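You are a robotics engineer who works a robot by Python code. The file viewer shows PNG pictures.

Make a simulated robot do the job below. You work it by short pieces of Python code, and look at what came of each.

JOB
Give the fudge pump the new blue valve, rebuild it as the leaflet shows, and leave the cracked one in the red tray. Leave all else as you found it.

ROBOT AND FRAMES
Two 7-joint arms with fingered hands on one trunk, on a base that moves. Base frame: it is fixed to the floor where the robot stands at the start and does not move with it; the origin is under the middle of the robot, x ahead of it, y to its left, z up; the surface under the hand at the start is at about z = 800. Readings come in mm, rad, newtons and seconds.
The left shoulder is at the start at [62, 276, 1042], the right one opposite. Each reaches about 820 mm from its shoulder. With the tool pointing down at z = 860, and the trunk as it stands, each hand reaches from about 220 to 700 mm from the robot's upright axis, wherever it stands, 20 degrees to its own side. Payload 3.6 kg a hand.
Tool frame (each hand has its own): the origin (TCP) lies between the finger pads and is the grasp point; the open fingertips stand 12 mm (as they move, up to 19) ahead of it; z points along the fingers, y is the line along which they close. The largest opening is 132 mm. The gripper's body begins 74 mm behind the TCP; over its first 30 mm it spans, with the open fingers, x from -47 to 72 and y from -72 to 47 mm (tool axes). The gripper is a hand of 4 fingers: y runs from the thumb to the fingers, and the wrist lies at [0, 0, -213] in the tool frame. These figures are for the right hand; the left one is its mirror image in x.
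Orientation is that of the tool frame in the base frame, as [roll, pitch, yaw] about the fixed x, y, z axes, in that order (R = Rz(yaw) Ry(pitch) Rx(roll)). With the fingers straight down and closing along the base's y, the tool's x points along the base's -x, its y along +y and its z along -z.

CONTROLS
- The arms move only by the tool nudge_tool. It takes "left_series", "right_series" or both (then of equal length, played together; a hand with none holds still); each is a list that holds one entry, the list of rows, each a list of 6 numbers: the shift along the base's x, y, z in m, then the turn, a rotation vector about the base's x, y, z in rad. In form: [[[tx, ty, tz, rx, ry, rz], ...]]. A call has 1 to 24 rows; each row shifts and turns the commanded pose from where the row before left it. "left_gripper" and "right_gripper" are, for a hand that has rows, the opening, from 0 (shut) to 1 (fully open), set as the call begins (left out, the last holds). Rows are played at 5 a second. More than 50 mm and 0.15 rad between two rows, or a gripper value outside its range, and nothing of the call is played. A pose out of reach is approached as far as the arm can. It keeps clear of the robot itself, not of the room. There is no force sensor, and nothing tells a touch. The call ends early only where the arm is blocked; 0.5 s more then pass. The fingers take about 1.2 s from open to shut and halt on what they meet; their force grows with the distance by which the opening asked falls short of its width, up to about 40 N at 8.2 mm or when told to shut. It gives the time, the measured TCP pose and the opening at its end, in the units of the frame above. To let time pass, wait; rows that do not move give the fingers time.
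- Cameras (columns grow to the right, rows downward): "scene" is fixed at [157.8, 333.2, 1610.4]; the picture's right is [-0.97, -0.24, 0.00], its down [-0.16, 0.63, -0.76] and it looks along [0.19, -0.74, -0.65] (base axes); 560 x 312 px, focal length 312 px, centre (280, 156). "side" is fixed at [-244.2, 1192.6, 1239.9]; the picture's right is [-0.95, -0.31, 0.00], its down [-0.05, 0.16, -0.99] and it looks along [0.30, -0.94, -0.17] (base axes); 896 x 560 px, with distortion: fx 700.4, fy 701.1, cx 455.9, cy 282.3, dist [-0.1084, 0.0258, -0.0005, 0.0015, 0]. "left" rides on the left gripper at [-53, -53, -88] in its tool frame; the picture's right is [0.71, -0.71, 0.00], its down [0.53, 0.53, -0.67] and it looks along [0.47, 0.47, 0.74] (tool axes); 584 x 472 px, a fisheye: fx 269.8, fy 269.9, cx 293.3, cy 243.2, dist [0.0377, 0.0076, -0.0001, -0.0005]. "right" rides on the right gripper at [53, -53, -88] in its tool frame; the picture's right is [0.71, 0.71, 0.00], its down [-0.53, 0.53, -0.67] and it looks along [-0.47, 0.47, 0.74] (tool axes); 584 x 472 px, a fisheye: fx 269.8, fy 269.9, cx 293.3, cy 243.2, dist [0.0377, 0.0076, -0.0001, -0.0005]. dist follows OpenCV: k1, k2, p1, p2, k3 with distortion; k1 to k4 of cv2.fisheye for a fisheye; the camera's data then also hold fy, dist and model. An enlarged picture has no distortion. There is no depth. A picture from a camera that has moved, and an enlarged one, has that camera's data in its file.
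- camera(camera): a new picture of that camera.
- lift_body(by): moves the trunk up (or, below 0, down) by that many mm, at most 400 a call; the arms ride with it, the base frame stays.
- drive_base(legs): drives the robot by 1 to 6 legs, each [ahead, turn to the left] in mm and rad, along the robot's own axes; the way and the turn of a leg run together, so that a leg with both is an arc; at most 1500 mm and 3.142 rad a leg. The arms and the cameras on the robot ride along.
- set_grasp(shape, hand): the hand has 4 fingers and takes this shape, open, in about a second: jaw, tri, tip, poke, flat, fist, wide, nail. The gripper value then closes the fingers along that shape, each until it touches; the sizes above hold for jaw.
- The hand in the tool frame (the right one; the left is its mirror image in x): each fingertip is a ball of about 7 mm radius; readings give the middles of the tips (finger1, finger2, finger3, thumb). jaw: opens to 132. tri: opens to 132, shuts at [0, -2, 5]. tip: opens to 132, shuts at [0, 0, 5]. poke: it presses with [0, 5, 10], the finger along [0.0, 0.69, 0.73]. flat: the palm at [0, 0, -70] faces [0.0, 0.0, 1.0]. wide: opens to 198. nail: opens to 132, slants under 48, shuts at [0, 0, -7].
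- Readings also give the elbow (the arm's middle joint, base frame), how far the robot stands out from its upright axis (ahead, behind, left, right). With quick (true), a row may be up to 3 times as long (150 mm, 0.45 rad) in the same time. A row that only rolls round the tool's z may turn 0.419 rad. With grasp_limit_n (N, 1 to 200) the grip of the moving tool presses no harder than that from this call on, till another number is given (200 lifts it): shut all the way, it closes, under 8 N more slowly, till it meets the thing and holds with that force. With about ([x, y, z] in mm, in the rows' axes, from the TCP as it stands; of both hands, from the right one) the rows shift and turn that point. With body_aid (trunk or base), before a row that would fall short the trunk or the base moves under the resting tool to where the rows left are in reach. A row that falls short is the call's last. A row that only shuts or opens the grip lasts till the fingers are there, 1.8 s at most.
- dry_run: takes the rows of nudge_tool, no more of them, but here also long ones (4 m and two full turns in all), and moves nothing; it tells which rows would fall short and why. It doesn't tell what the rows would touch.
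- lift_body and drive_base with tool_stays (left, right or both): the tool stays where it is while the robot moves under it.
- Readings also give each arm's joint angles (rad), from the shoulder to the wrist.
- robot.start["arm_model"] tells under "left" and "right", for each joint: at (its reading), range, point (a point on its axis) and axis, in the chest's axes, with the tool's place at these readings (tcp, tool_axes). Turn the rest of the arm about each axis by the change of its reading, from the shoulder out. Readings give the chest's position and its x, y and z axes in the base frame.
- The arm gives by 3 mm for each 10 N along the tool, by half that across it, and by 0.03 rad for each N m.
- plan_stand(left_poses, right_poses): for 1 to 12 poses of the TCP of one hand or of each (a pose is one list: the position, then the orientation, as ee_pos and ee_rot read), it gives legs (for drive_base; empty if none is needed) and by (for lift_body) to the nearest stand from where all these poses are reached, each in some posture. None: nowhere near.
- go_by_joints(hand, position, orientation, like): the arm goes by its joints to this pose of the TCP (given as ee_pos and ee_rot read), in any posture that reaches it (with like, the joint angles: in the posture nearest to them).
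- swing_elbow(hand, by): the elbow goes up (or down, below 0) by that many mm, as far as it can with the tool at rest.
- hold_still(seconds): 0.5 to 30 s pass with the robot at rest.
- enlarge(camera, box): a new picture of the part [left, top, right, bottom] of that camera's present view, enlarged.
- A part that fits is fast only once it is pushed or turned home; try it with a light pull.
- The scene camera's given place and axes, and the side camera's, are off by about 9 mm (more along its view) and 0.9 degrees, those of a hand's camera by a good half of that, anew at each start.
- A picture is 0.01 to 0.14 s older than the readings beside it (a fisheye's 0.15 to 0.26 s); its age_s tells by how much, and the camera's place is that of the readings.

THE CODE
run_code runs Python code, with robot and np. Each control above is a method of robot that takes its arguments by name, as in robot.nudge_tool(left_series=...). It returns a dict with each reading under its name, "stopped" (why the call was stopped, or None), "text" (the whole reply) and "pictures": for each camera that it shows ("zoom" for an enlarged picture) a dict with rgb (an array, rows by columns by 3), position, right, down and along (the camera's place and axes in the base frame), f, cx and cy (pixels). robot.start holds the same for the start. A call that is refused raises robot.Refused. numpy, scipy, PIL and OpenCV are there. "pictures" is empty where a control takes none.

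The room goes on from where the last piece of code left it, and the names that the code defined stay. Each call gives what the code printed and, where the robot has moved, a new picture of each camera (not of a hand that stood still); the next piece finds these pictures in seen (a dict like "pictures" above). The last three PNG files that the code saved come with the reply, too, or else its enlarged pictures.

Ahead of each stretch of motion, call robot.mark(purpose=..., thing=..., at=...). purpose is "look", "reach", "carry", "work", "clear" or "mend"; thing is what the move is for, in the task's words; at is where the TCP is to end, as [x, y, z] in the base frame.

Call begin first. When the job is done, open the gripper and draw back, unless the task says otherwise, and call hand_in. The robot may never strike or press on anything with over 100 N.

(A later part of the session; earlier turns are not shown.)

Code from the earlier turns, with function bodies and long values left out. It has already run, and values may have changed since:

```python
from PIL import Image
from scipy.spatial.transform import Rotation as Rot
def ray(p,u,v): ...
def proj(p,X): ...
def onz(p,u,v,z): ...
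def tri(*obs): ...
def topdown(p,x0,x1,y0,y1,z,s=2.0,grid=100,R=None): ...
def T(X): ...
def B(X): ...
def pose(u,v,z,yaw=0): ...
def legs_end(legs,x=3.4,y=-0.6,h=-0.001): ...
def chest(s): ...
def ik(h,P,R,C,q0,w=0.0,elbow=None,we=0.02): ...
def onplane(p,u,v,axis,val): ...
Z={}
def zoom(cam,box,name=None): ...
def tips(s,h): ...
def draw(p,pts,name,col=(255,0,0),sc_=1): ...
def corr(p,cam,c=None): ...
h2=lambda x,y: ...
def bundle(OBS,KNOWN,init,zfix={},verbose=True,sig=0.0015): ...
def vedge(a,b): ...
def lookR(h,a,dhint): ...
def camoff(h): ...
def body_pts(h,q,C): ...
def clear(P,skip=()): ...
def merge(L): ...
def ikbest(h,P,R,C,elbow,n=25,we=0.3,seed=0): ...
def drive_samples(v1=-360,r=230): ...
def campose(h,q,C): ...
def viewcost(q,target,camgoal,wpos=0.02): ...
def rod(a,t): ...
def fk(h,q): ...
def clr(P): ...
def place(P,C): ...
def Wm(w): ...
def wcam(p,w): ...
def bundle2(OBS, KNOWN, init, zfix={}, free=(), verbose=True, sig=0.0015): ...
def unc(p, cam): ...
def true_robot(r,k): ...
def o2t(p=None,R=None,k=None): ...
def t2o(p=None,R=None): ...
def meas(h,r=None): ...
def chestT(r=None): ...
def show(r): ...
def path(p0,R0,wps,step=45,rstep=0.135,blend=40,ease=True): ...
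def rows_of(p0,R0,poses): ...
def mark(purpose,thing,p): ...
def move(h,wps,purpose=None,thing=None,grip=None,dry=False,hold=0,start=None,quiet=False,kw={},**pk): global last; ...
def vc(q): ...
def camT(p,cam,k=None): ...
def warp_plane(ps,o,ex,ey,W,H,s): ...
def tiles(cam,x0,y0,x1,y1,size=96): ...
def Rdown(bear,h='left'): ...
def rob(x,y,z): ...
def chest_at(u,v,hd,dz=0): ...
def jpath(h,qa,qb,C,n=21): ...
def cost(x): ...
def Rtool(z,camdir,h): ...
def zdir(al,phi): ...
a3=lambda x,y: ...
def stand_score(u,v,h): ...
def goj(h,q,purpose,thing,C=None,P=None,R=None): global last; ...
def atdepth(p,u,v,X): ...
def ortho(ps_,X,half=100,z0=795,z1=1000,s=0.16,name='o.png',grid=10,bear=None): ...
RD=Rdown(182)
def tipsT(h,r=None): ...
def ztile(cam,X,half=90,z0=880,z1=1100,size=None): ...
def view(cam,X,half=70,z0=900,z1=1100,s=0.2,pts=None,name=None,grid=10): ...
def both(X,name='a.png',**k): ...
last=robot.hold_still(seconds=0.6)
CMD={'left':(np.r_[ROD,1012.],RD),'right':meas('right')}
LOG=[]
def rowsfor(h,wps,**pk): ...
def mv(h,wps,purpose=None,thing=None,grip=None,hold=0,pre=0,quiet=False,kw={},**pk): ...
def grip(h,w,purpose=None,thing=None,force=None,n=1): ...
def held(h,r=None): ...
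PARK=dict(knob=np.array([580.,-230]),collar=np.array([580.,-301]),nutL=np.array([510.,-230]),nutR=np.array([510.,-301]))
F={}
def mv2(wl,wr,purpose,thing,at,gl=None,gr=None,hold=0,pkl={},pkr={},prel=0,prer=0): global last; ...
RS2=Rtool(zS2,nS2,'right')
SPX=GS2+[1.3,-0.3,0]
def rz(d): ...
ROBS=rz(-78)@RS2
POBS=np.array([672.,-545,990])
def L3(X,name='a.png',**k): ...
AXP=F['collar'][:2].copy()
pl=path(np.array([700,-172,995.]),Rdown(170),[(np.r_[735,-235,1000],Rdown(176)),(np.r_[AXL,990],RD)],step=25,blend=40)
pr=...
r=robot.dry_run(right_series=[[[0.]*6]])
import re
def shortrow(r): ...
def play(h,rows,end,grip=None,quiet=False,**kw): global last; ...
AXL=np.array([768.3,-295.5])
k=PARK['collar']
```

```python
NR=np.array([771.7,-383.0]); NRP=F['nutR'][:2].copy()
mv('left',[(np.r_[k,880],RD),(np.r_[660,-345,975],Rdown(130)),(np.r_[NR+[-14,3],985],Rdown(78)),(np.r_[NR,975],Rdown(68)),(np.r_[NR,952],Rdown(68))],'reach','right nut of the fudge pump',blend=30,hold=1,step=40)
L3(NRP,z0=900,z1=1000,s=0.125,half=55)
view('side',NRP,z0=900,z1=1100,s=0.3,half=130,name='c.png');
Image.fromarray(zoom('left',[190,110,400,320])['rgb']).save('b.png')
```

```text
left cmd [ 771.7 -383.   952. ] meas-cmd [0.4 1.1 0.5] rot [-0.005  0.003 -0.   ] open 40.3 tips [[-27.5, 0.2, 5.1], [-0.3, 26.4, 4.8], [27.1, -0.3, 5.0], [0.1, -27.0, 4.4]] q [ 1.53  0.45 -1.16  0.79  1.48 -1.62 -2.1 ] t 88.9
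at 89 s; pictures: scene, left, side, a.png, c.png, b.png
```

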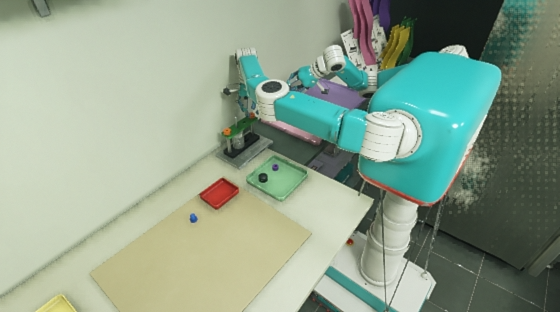

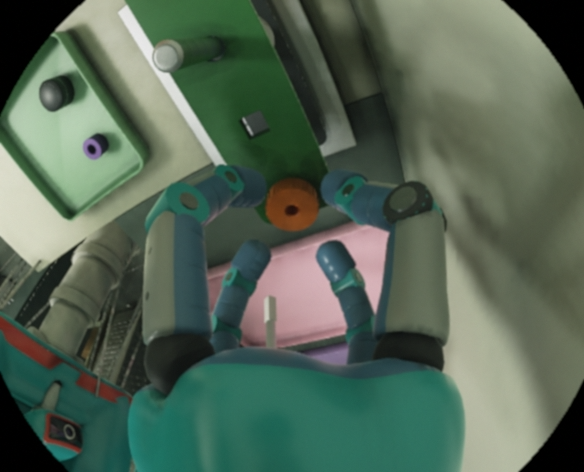

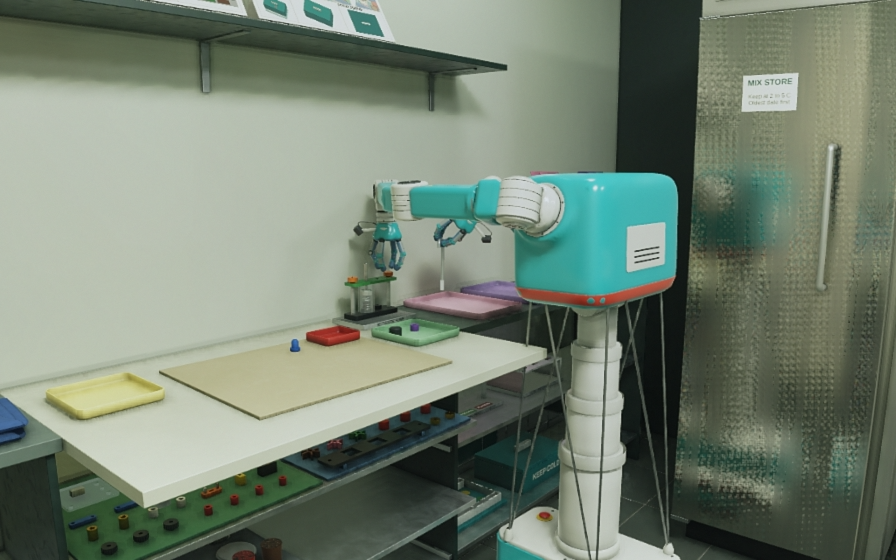

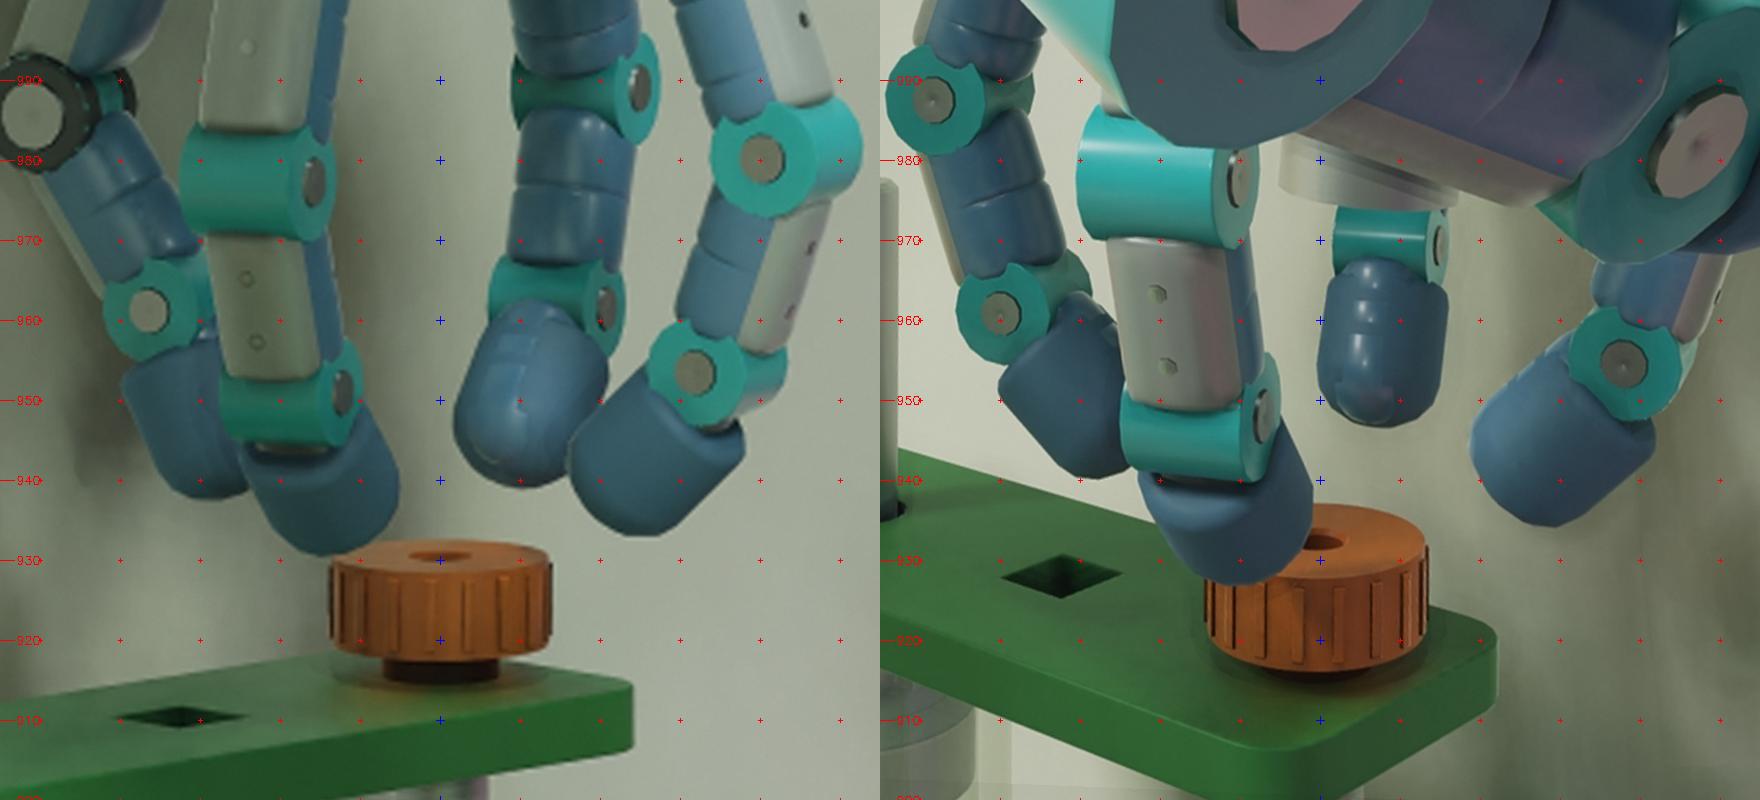

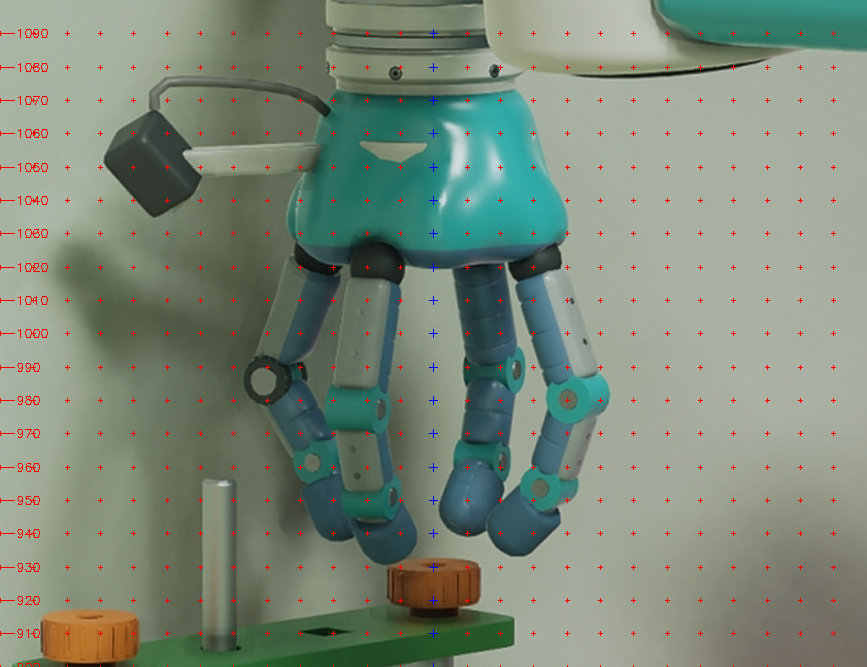

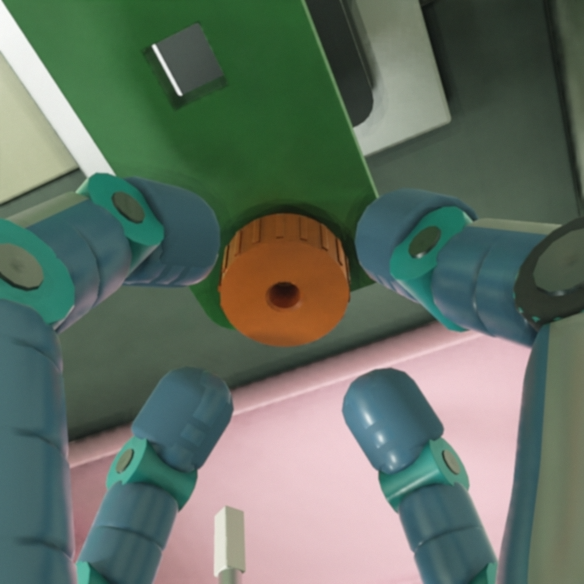

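```python
NR=np.array([770.9,-383.9])
mv('left',[(np.r_[NR,935],Rdown(68))],'reach','right nut of the fudge pump',step=8,quiet=True)
grip('left',0,'reach','right nut of the fudge pump',force=18,n=3); print(held('left'))
im0=view('side',NRP,z0=890,z1=970,s=0.125,half=55); l0=zoom('left',[190,110,400,320])
def turn(b0,b1,dz=0,purpose='work',thing='',g=None,pre=0,hold=0,rate=0.3,quiet=False,kw={}):
    p0,R0=CMD['left']; a=np.radians(b1-b0); n=max(1,int(np.ceil(abs(a)/rate)))
    w=np.r_[0.5,np.ones(n-1),0.5] if n>1 else np.ones(1); w=w/w.sum()
    rows=[[0.]*6]*pre+[[0,0,0,0,0,float(a*x)] for x in w]+[[0.]*6]*hold
    if dz:
        n=int(np.ceil(abs(a)/0.145)); rows=[[0.]*6]*pre+[[0,0,dz/1000/n,0,0,float(a/n)]]*n+[[0.]*6]*hold
    end=(p0+[0,0,dz],rz(b1-b0)@R0); mark(purpose,thing,end[0])
    return play('left',rows,end,g,quiet,**kw)
turn(68,188,thing='right nut of the fudge pump',rate=0.25); print(held('left'))
im1=view('side',NRP,z0=890,z1=970,s=0.125,half=55); l1=zoom('left',[190,110,400,320])
Image.fromarray(np.hstack([im0,im1])).save('a.png'); Image.fromarray(np.hstack([l0['rgb'],l1['rgb']])).save('b.png')
```

```text
left cmd [ 770.9 -383.9  935. ] meas-cmd [-0.5  0.7 -0.7] rot [-0.003  0.     0.001] open 21.4 tips [[-15.8, 0.3, 4.5], [0.8, 16.6, 5.6], [17.2, 0.1, 5.1], [0.7, -15.6, 5.1]] q [ 1.5   0.45 -1.17  0.81  1.47 -1.6  -2.09] t 91.9
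(array([0.7  , 0.5  , 5.075]), np.float64(33.0), np.float64(32.2))
left cmd [ 770.9 -383.9  935. ] meas-cmd [-1.7 -0.5 -1.3] rot [-0.004 -0.002  0.   ] open 21.2 tips [[-15.8, 0.3, 4.5], [0.8, 16.6, 5.6], [17.2, 0.1, 5.1], [0.7, -15.6, 5.1]] q [ 1.5   0.45 -1.16  0.82  1.47 -1.6   0.  ] t 94.4
(array([0.7  , 0.5  , 5.075]), np.float64(33.0), np.float64(32.2))
at 94 s; pictures: scene, left, side, a.png, b.png
```

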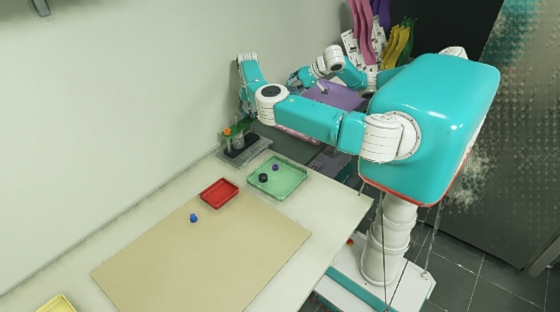

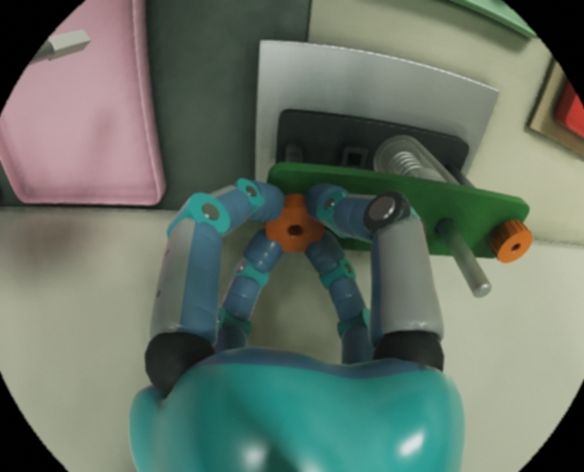

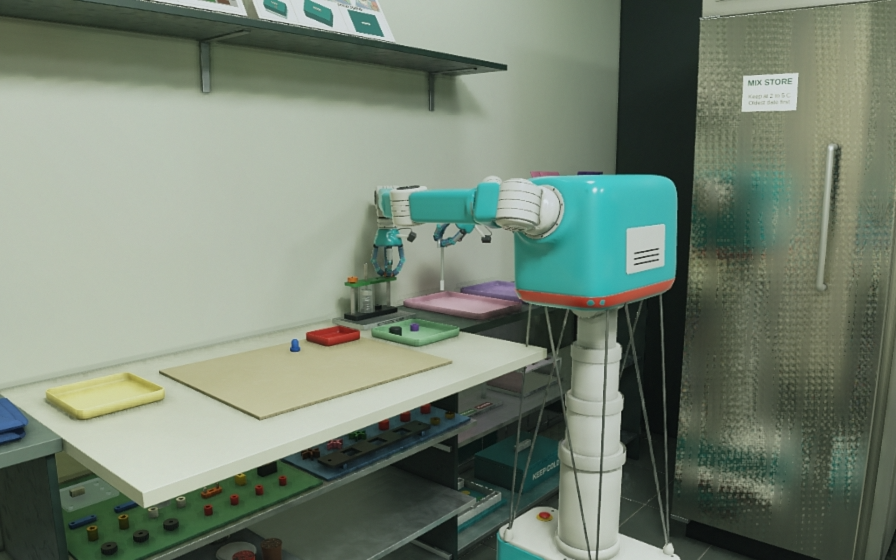

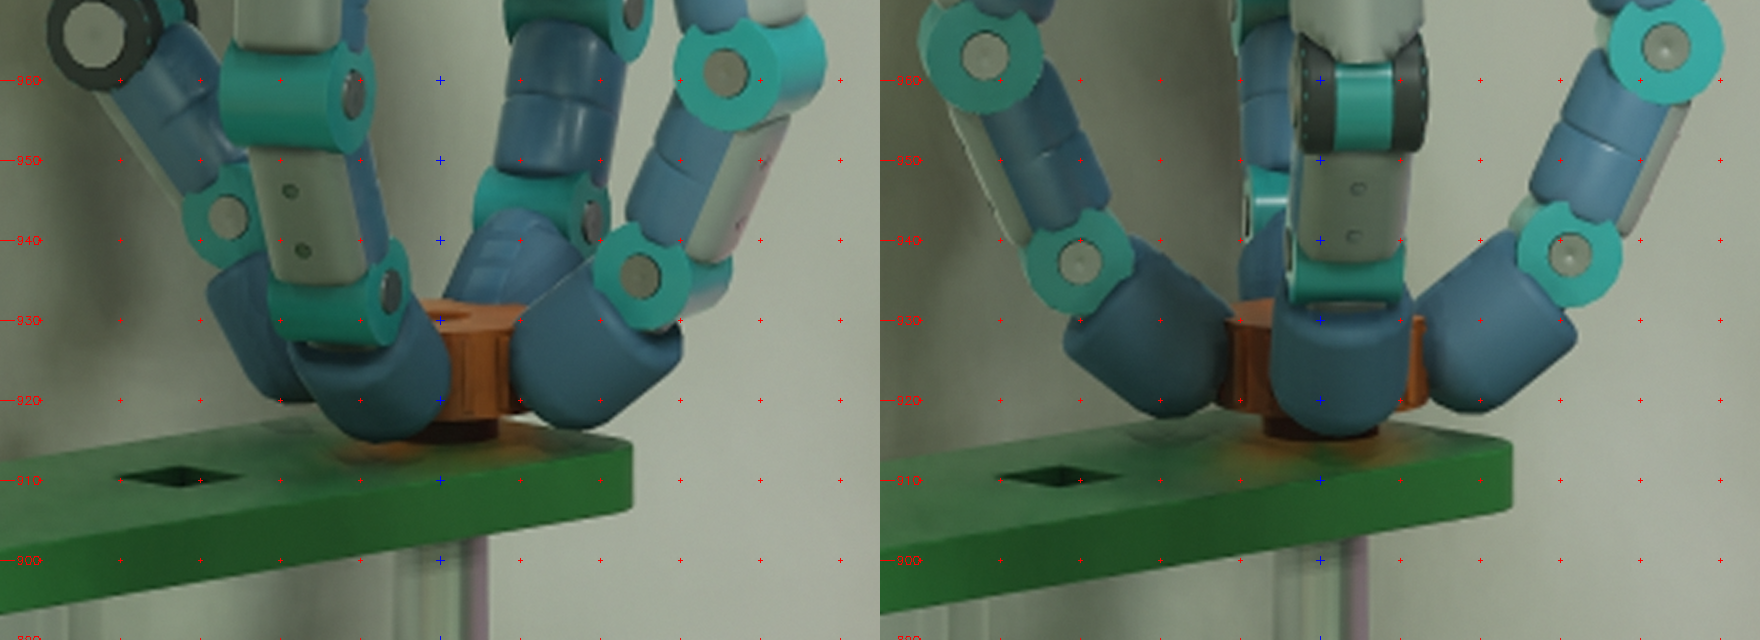

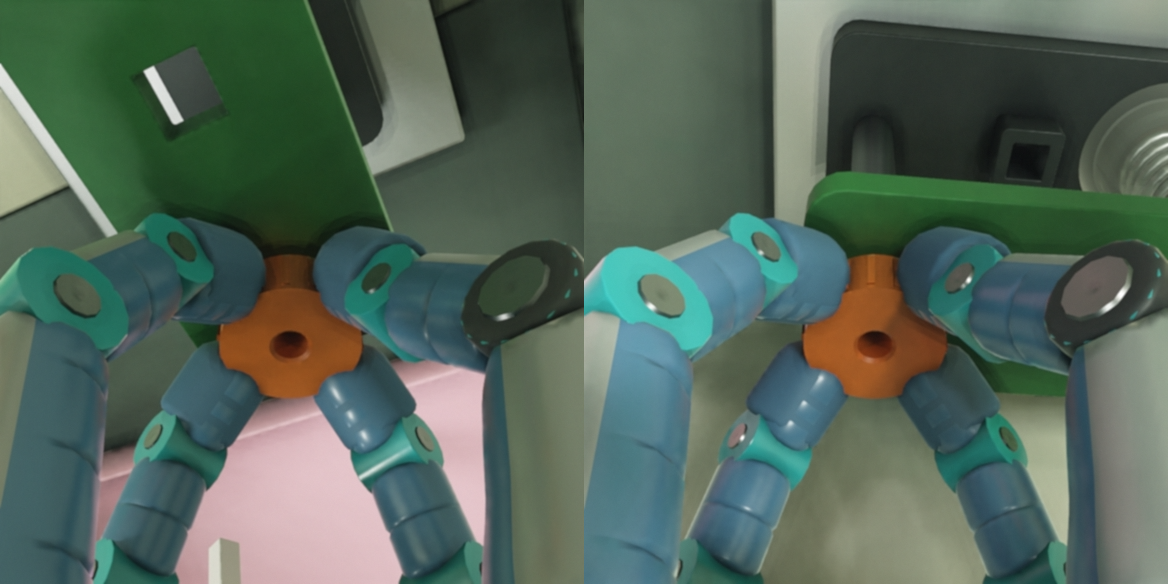

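```python
turn(188,294,dz=1.5,thing='right nut of the fudge pump'); print(held('left'))
L3(NRP,z0=895,z1=955,s=0.08,half=35)
view('side',NRP,z0=880,z1=1120,s=0.3,half=200,name='c.png');
```

```text
left cmd [ 770.9 -383.9  936.5] meas-cmd [ 0.3  0.2 -1.8] rot [ 0.     0.002 -0.002] open 21.0 tips [[-15.8, 0.3, 4.5], [0.8, 16.6, 5.6], [17.0, -0.4, 4.8], [0.7, -15.6, 5.1]] q [ 1.49  0.43 -1.11  0.79  1.42 -1.63  1.84] t 97.5
(array([0.6, 0.5, 5. ]), np.float64(32.8), np.float64(32.2))
at 98 s; pictures: scene, left, side, a.png, c.png
```

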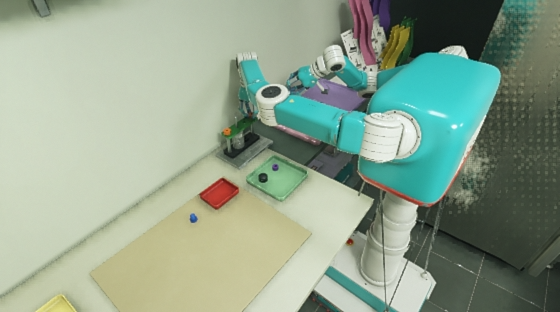

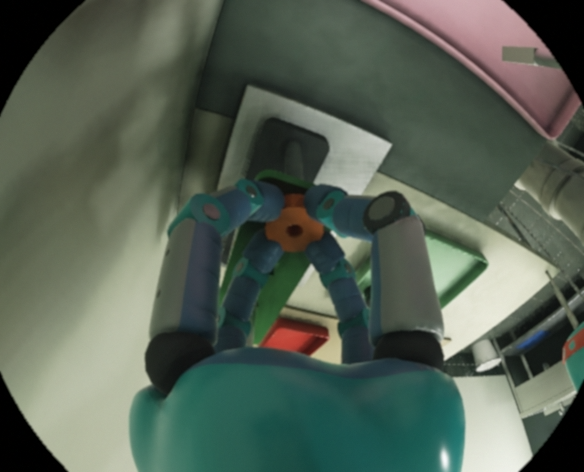

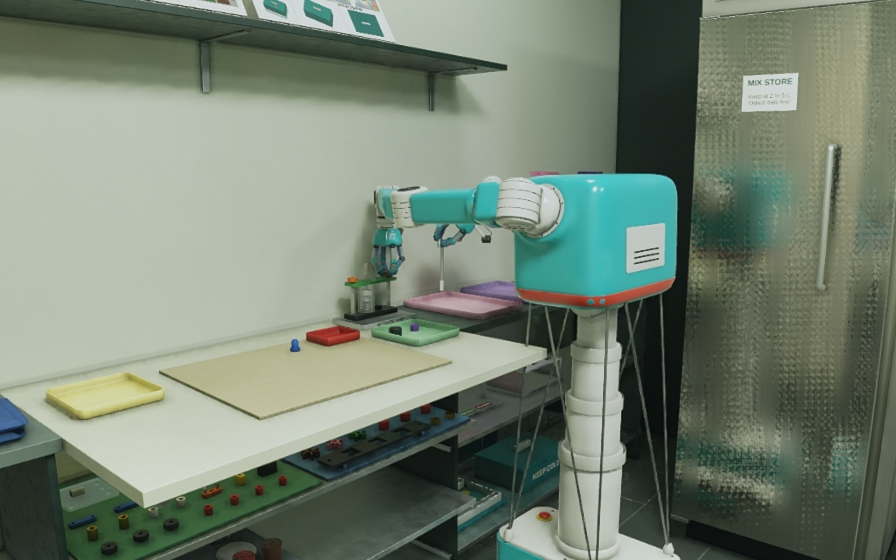

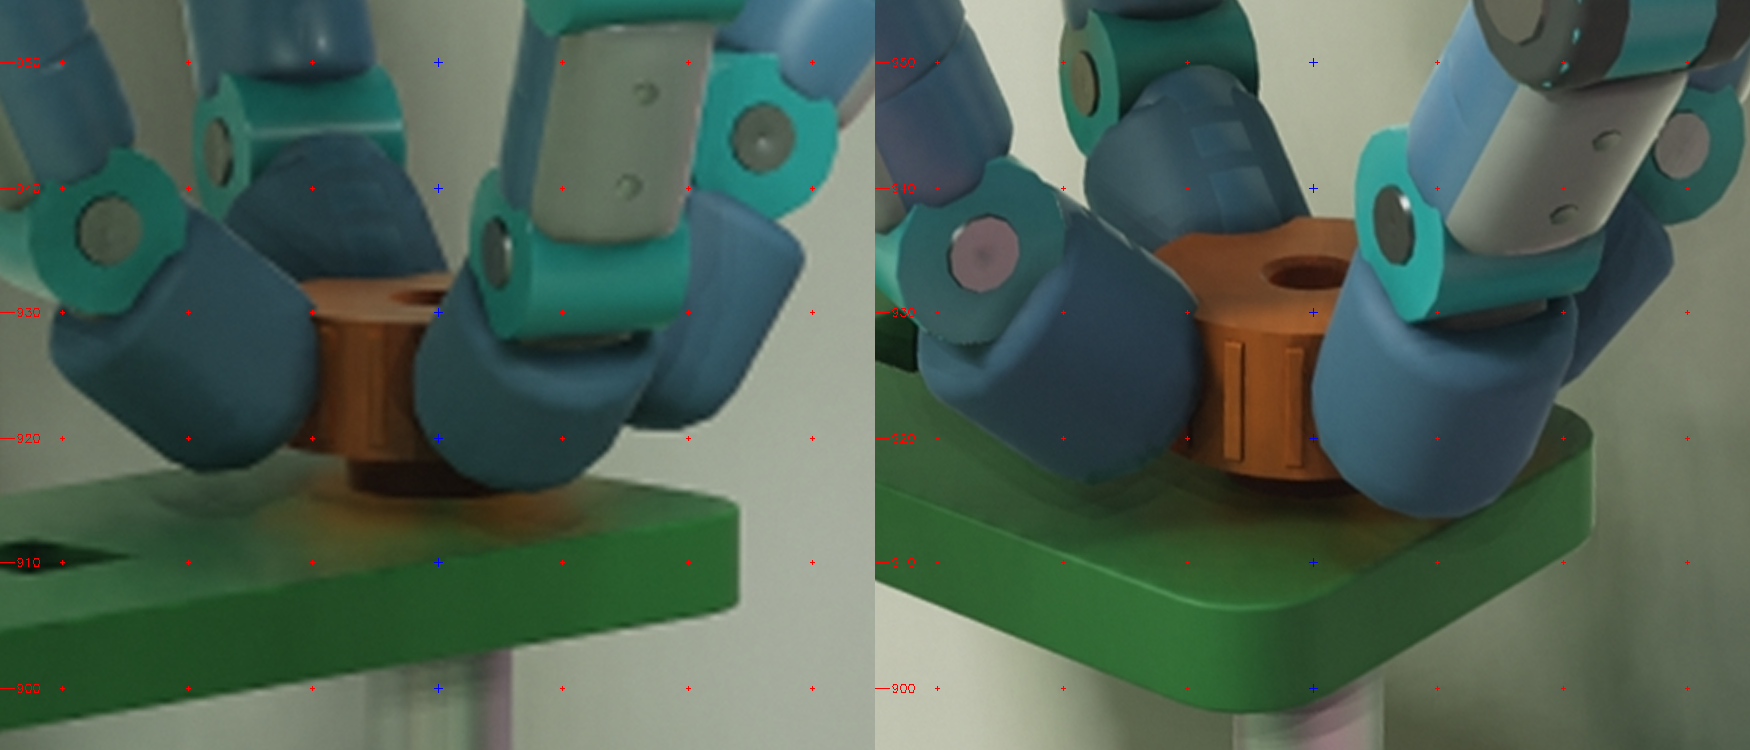

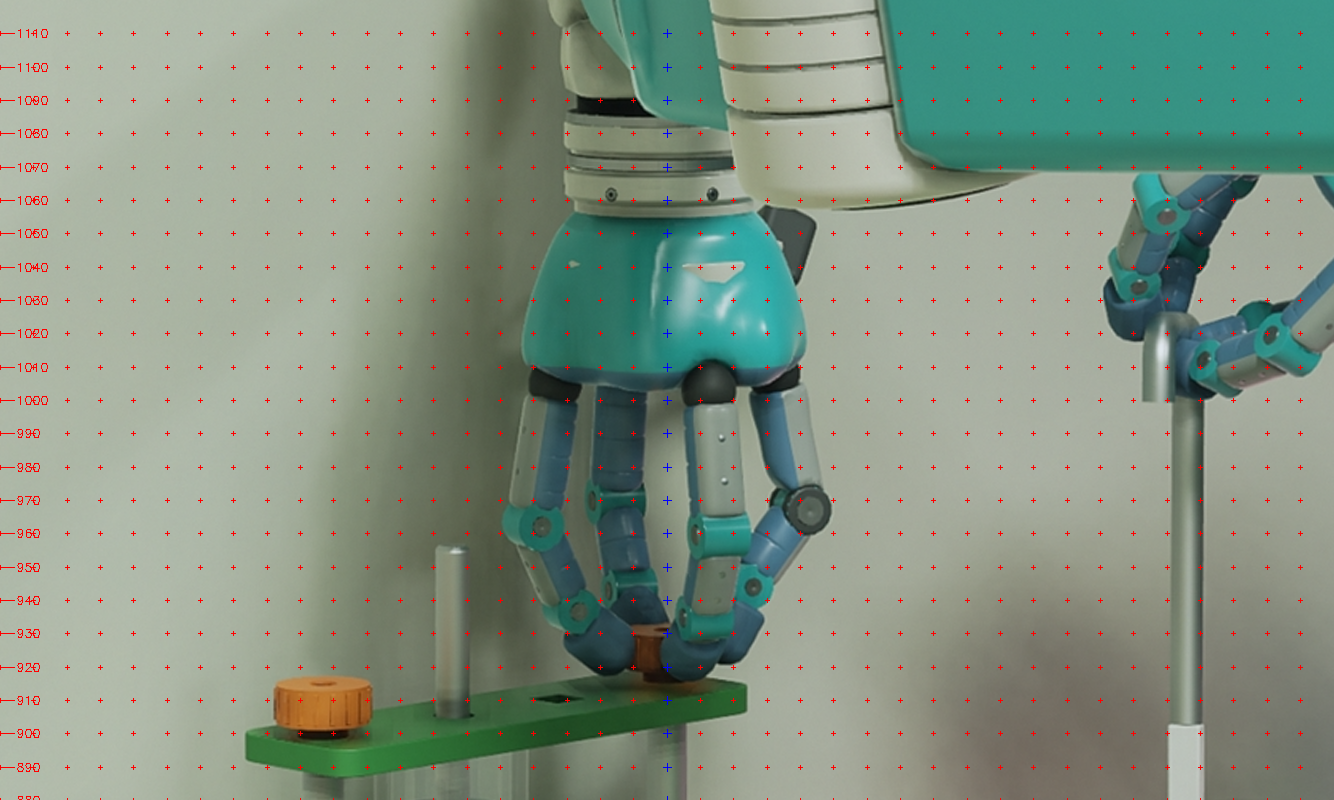

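```python
def roll_rows(deg,rate=0.4):
    a=np.radians(deg); n=max(1,int(np.ceil(abs(a)/rate))); w=np.r_[0.5,np.ones(n-1),0.5] if n>1 else np.ones(1); w=w/w.sum()
    return [[0,0,0,0,0,float(a*x)] for x in w]
def zrow(dz): return [[0,0,float(dz)/1000,0,0,0]]
def stroke(xy,z,b_from,b0,b1,pull,thing,force=18,w=38,rate=0.38):
    """let go at bearing b_from, turn back to b0, grip at height z, turn to b1 under a pull of so many mm"""
    p=CMD['left'][0]
    end=(np.r_[xy,z],Rdown(b0)); mark('reach',thing,end[0])
    play('left',zrow(z-p[2])+[[0.]*6]*2+roll_rows(b0-b_from),end,grip=w,quiet=True)
    a=last['left_opening']
    play('left',[[0.]*6],end,grip=0,quiet=True,grasp_limit_n=force)
    b=last['left_opening']; t0=last['time']
    end=(np.r_[xy,z+pull],Rdown(b1)); mark('work',thing,end[0])
    play('left',zrow(pull)+roll_rows(b1-b0,rate),end,quiet=True)
    print('open',a,'shut',b,last['left_opening'],'meas-cmd',(meas('left')[0]-end[0]).round(1),'held',held('left')[0].round(1),'t',t0,last['time'])
stroke(NR,935.6,294,66,296,3,'right nut of the fudge pump')
L3(NRP,z0=905,z1=945,s=0.08,half=35)
```

```text
open 37.7 shut 21.6 21.4 meas-cmd [-0.2 -1.  -2.8] held [0.2 0.2 5.1] t 103.3 106.4
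at 106 s; pictures: scene, side, a.png
```

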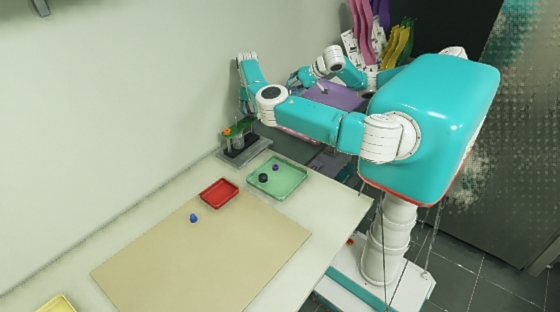

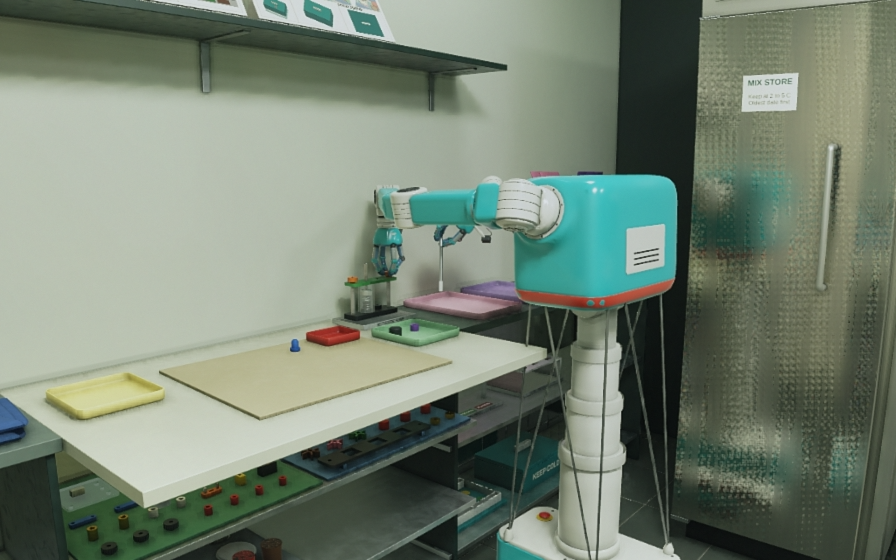

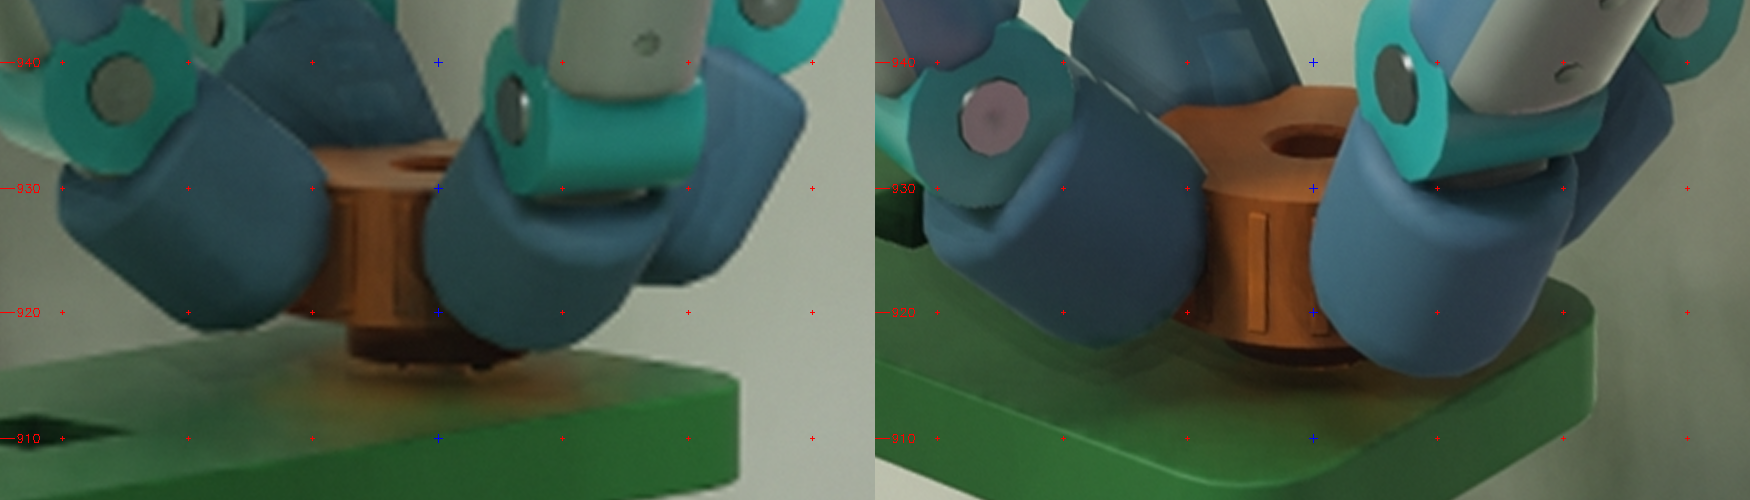

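```python
ims=[]; zN=936.4; totR=456
for i in range(2):
    stroke(NR,zN,296,66,296,3.5,'right nut of the fudge pump'); totR+=230; zN+=0.8
    ims.append(view('side',NRP,z0=905,z1=945,s=0.08,half=30))
    if (meas('left')[0]-CMD['left'][0])[2]>-1.9: break
print(totR); Image.fromarray(np.hstack(ims)).save('a.png')
```

```text
open 38.7 shut 22.3 22.2 meas-cmd [ 0.2 -0.5 -2.2] held [ 0.4 -0.5  5. ] t 111.2 114.3
open 37.1 shut 20.3 19.7 meas-cmd [ 1.2 -0.1 -3.4] held [0.1 0.1 4.7] t 119.1 122.2
916
at 122 s; pictures: scene, side, a.png
```

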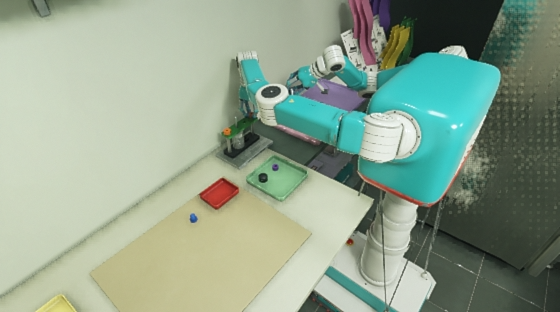

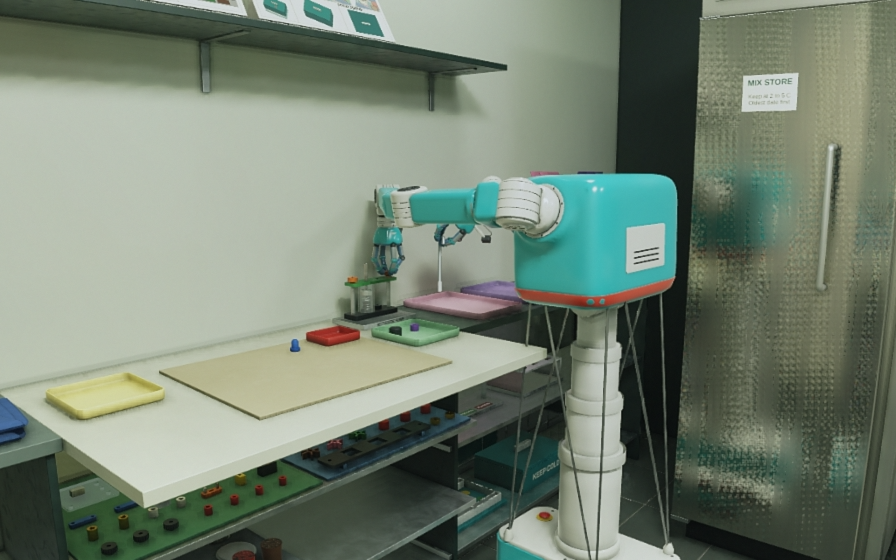

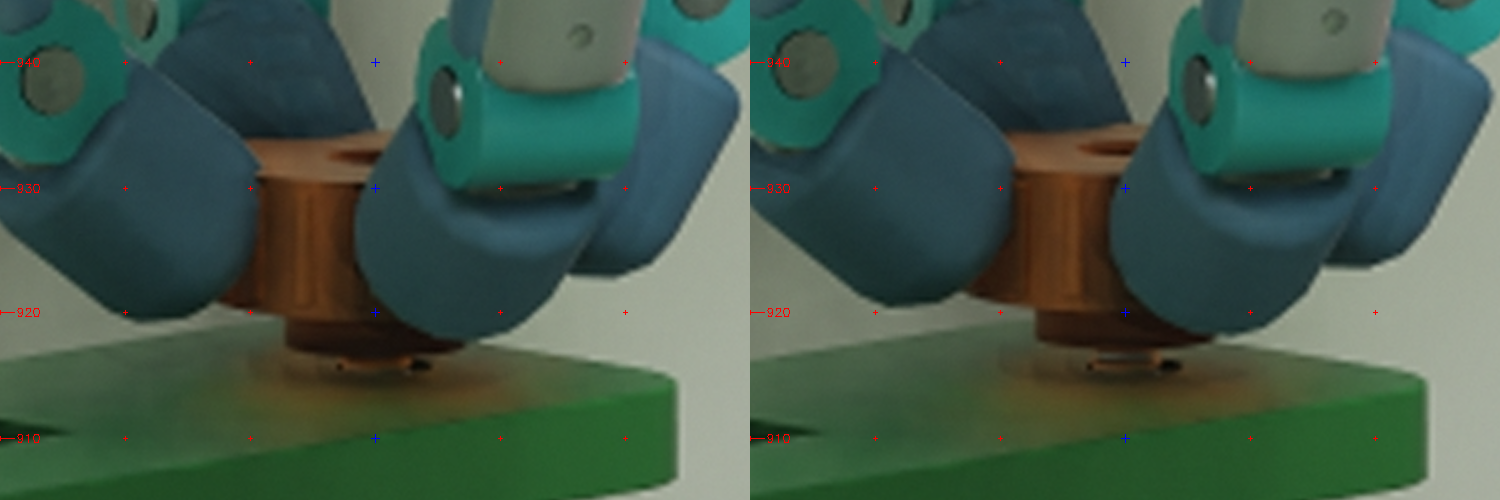

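```python
print(meas('right'),last['right_opening'],last['right_fingertips'])
Z['sp_chk']=zoom('right',[170,0,420,250]); Z['sp_chk2']=zoom('right',[170,60,420,310])
Image.fromarray(np.vstack([np.hstack([Z['sp_out']['rgb'],Z['sp_chk']['rgb']]),np.hstack([Z['sp_hold']['rgb'],Z['sp_chk2']['rgb']])])).save('b.png')
view('side',NRP,z0=860,z1=1120,s=0.3,half=200,name='c.png');
```

```text
(array([ 675.769, -509.818, 1024.1  ]), array([[-0.694,  0.132,  0.708],
       [ 0.409,  0.881,  0.236],
       [-0.592,  0.453, -0.666]])) 16.9 [[9.8, -0.4, 2.8], [-0.7, 11.3, 2.9], [-12.9, 0.0, 3.5], [0.5, -11.6, 4.0]]
at 122 s; pictures: b.png, c.png
```

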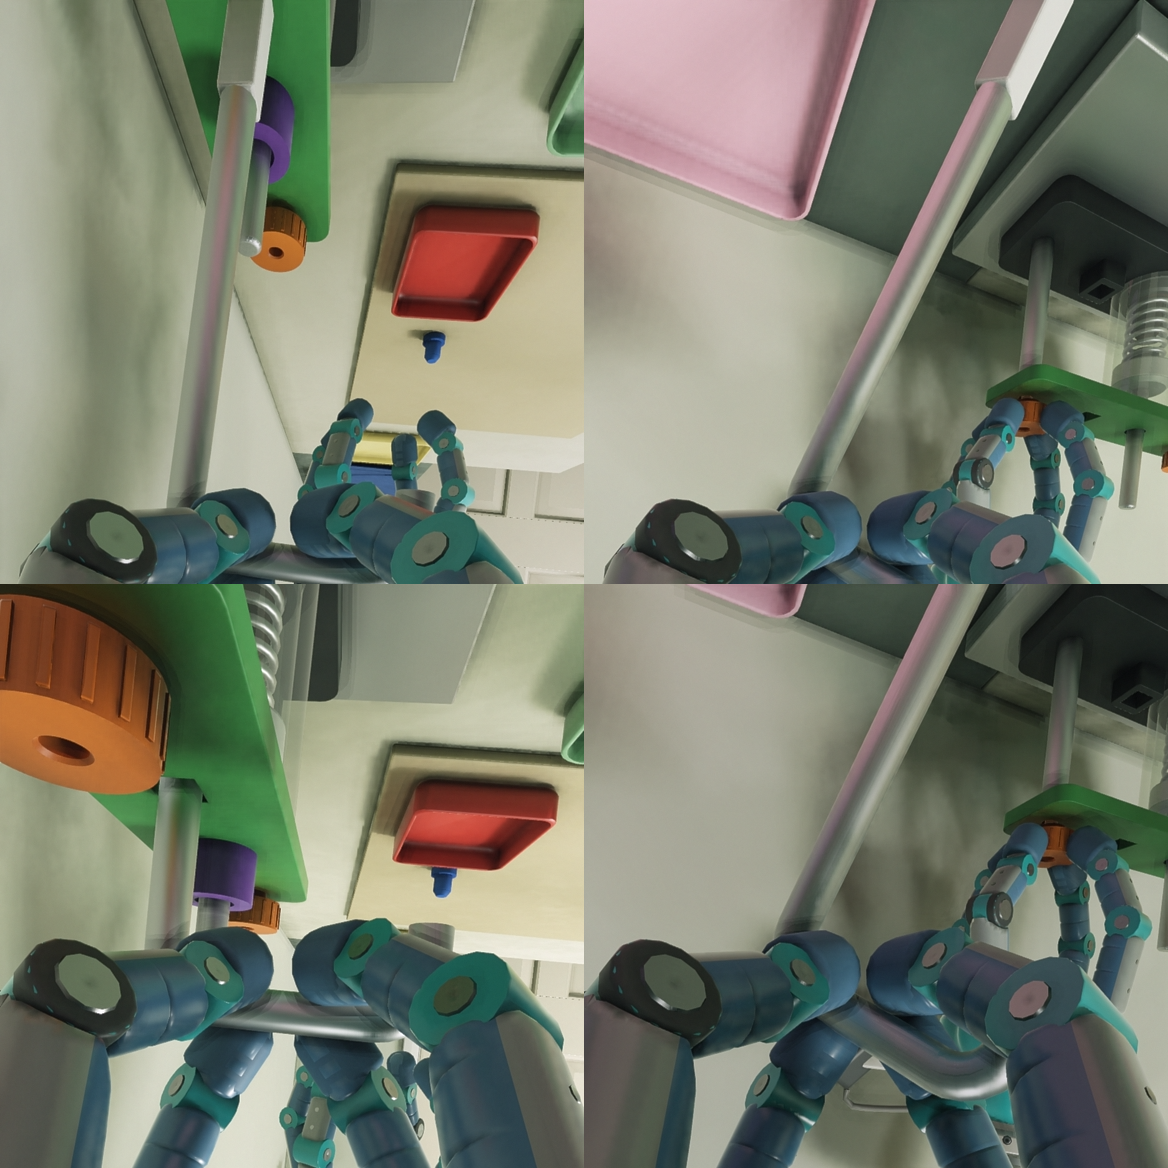

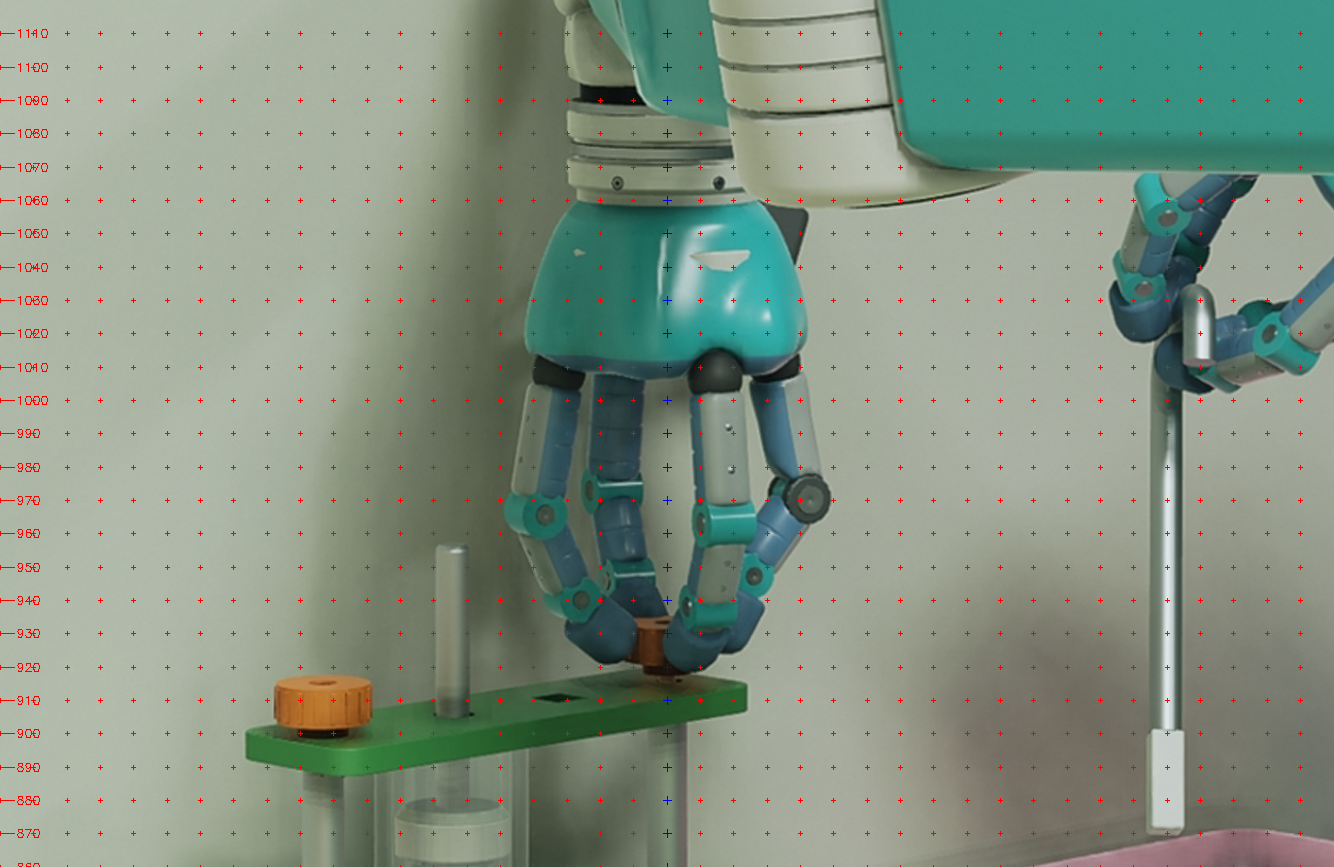

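```python
grip('right',0,'mend','spout of the fudge pump',force=14,n=8); print(held('right'))
Z['sp_chk3']=zoom('right',[120,30,470,380]); Image.fromarray(Z['sp_chk3']['rgb']).save('b.png')
view('side',[660,-500],z0=840,z1=1120,s=0.25,half=120,name='c.png');
```

```text
right cmd [ 676.6 -510.2 1024.3] meas-cmd [-0.5  0.4 -0.6] rot [0. 0. 0.] open 16.8 tips [[7.5, 0.2, 2.4], [-0.2, 8.6, 3.6], [-12.9, 0.3, 4.6], [0.0, -11.5, 3.7]] q [ 1.04  0.13 -0.66  1.86 -2.86  1.77  3.01] t 125.1
(array([-2.7  , -1.45 ,  3.575]), np.float64(20.4), np.float64(20.1))
at 125 s; pictures: scene, side, b.png, c.png
```

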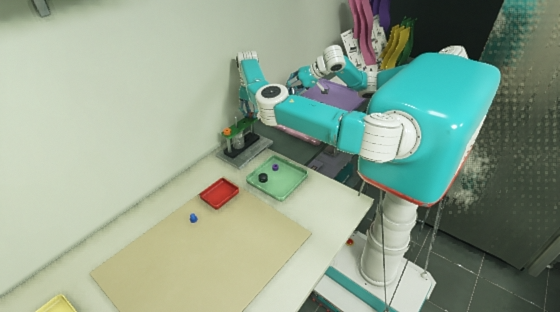

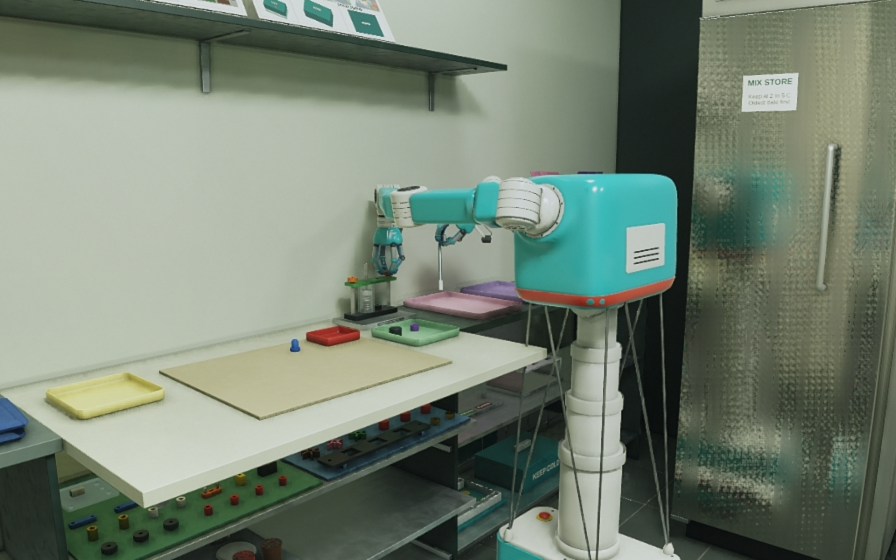

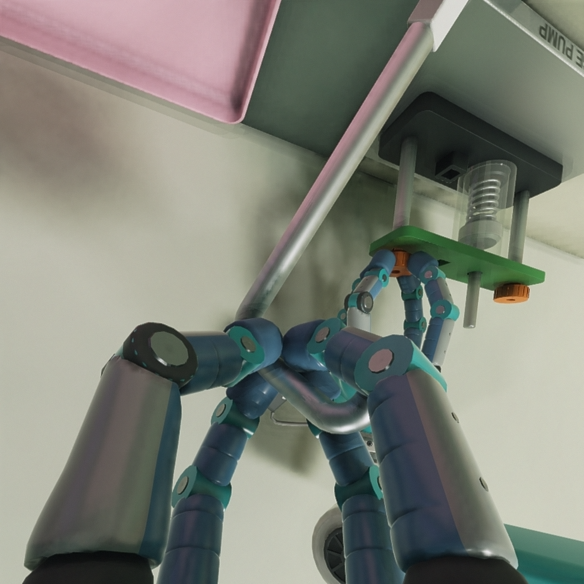

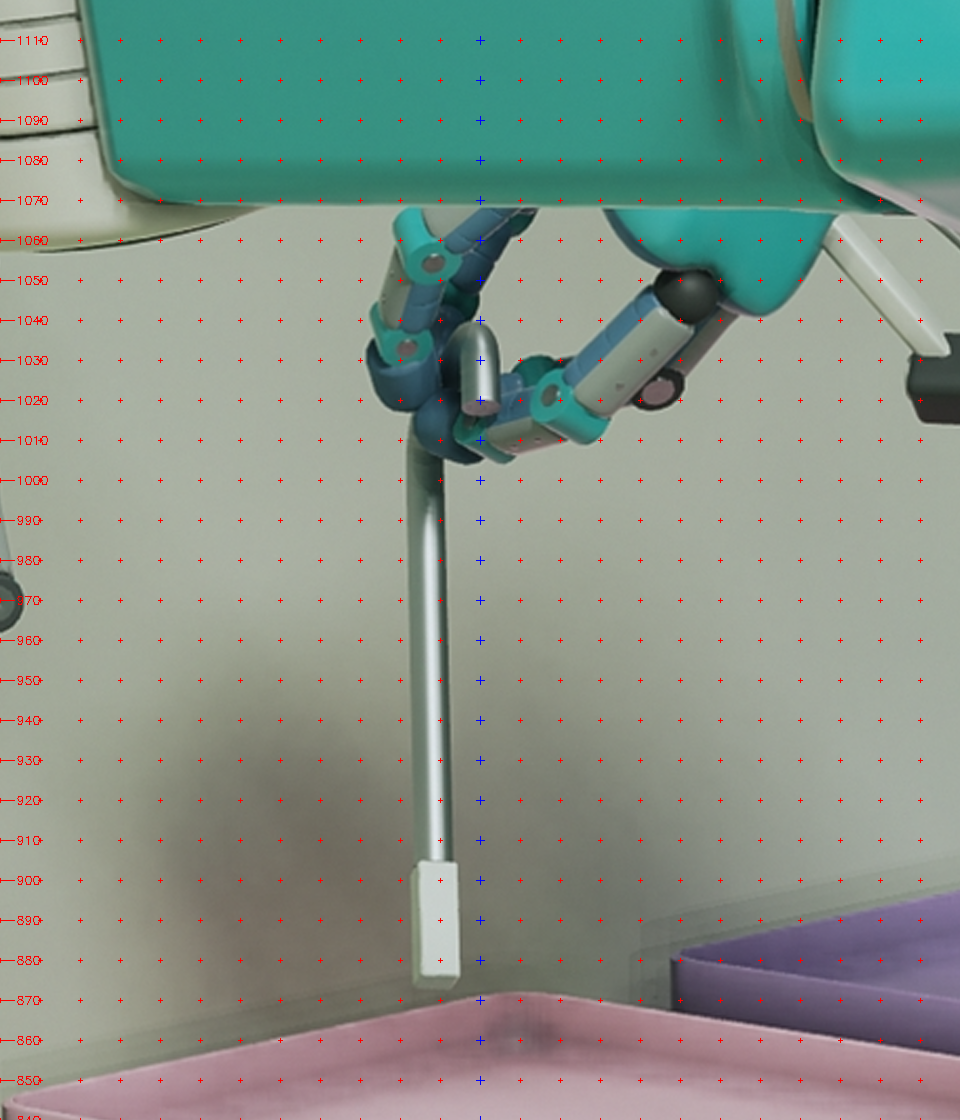

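```python
def spchk(name='b.png'):
    p=zoom('right',[120,30,470,380]); print('right hand',last['right_opening'],last['right_fingertips']); 
    if name: Image.fromarray(p['rgb']).save(name)
    return p['rgb']
ims=[]; sp=[]
for i in range(2):
    stroke(NR,zN-0.4,296,66,296,3.5,'right nut of the fudge pump'); totR+=230; zN+=0.65
    ims.append(view('side',NRP,z0=905,z1=945,s=0.08,half=30)); sp.append(spchk(None))
    if (meas('left')[0]-CMD['left'][0])[2]>-1.9: break
print(totR); Image.fromarray(np.hstack(ims)).save('a.png'); Image.fromarray(np.hstack(sp)).save('b.png')
```

```text
open 37.1 shut 20.6 20.5 meas-cmd [-1.   0.3 -1.7] held [-0.7 -0.9  4.8] t 130.1 133.2
right hand 15.9 [[7.3, -0.3, 2.8], [-0.2, 8.6, 3.6], [-12.9, 0.3, 4.6], [0.0, -11.5, 3.7]]
1146
at 133 s; pictures: scene, side, a.png, b.png
```

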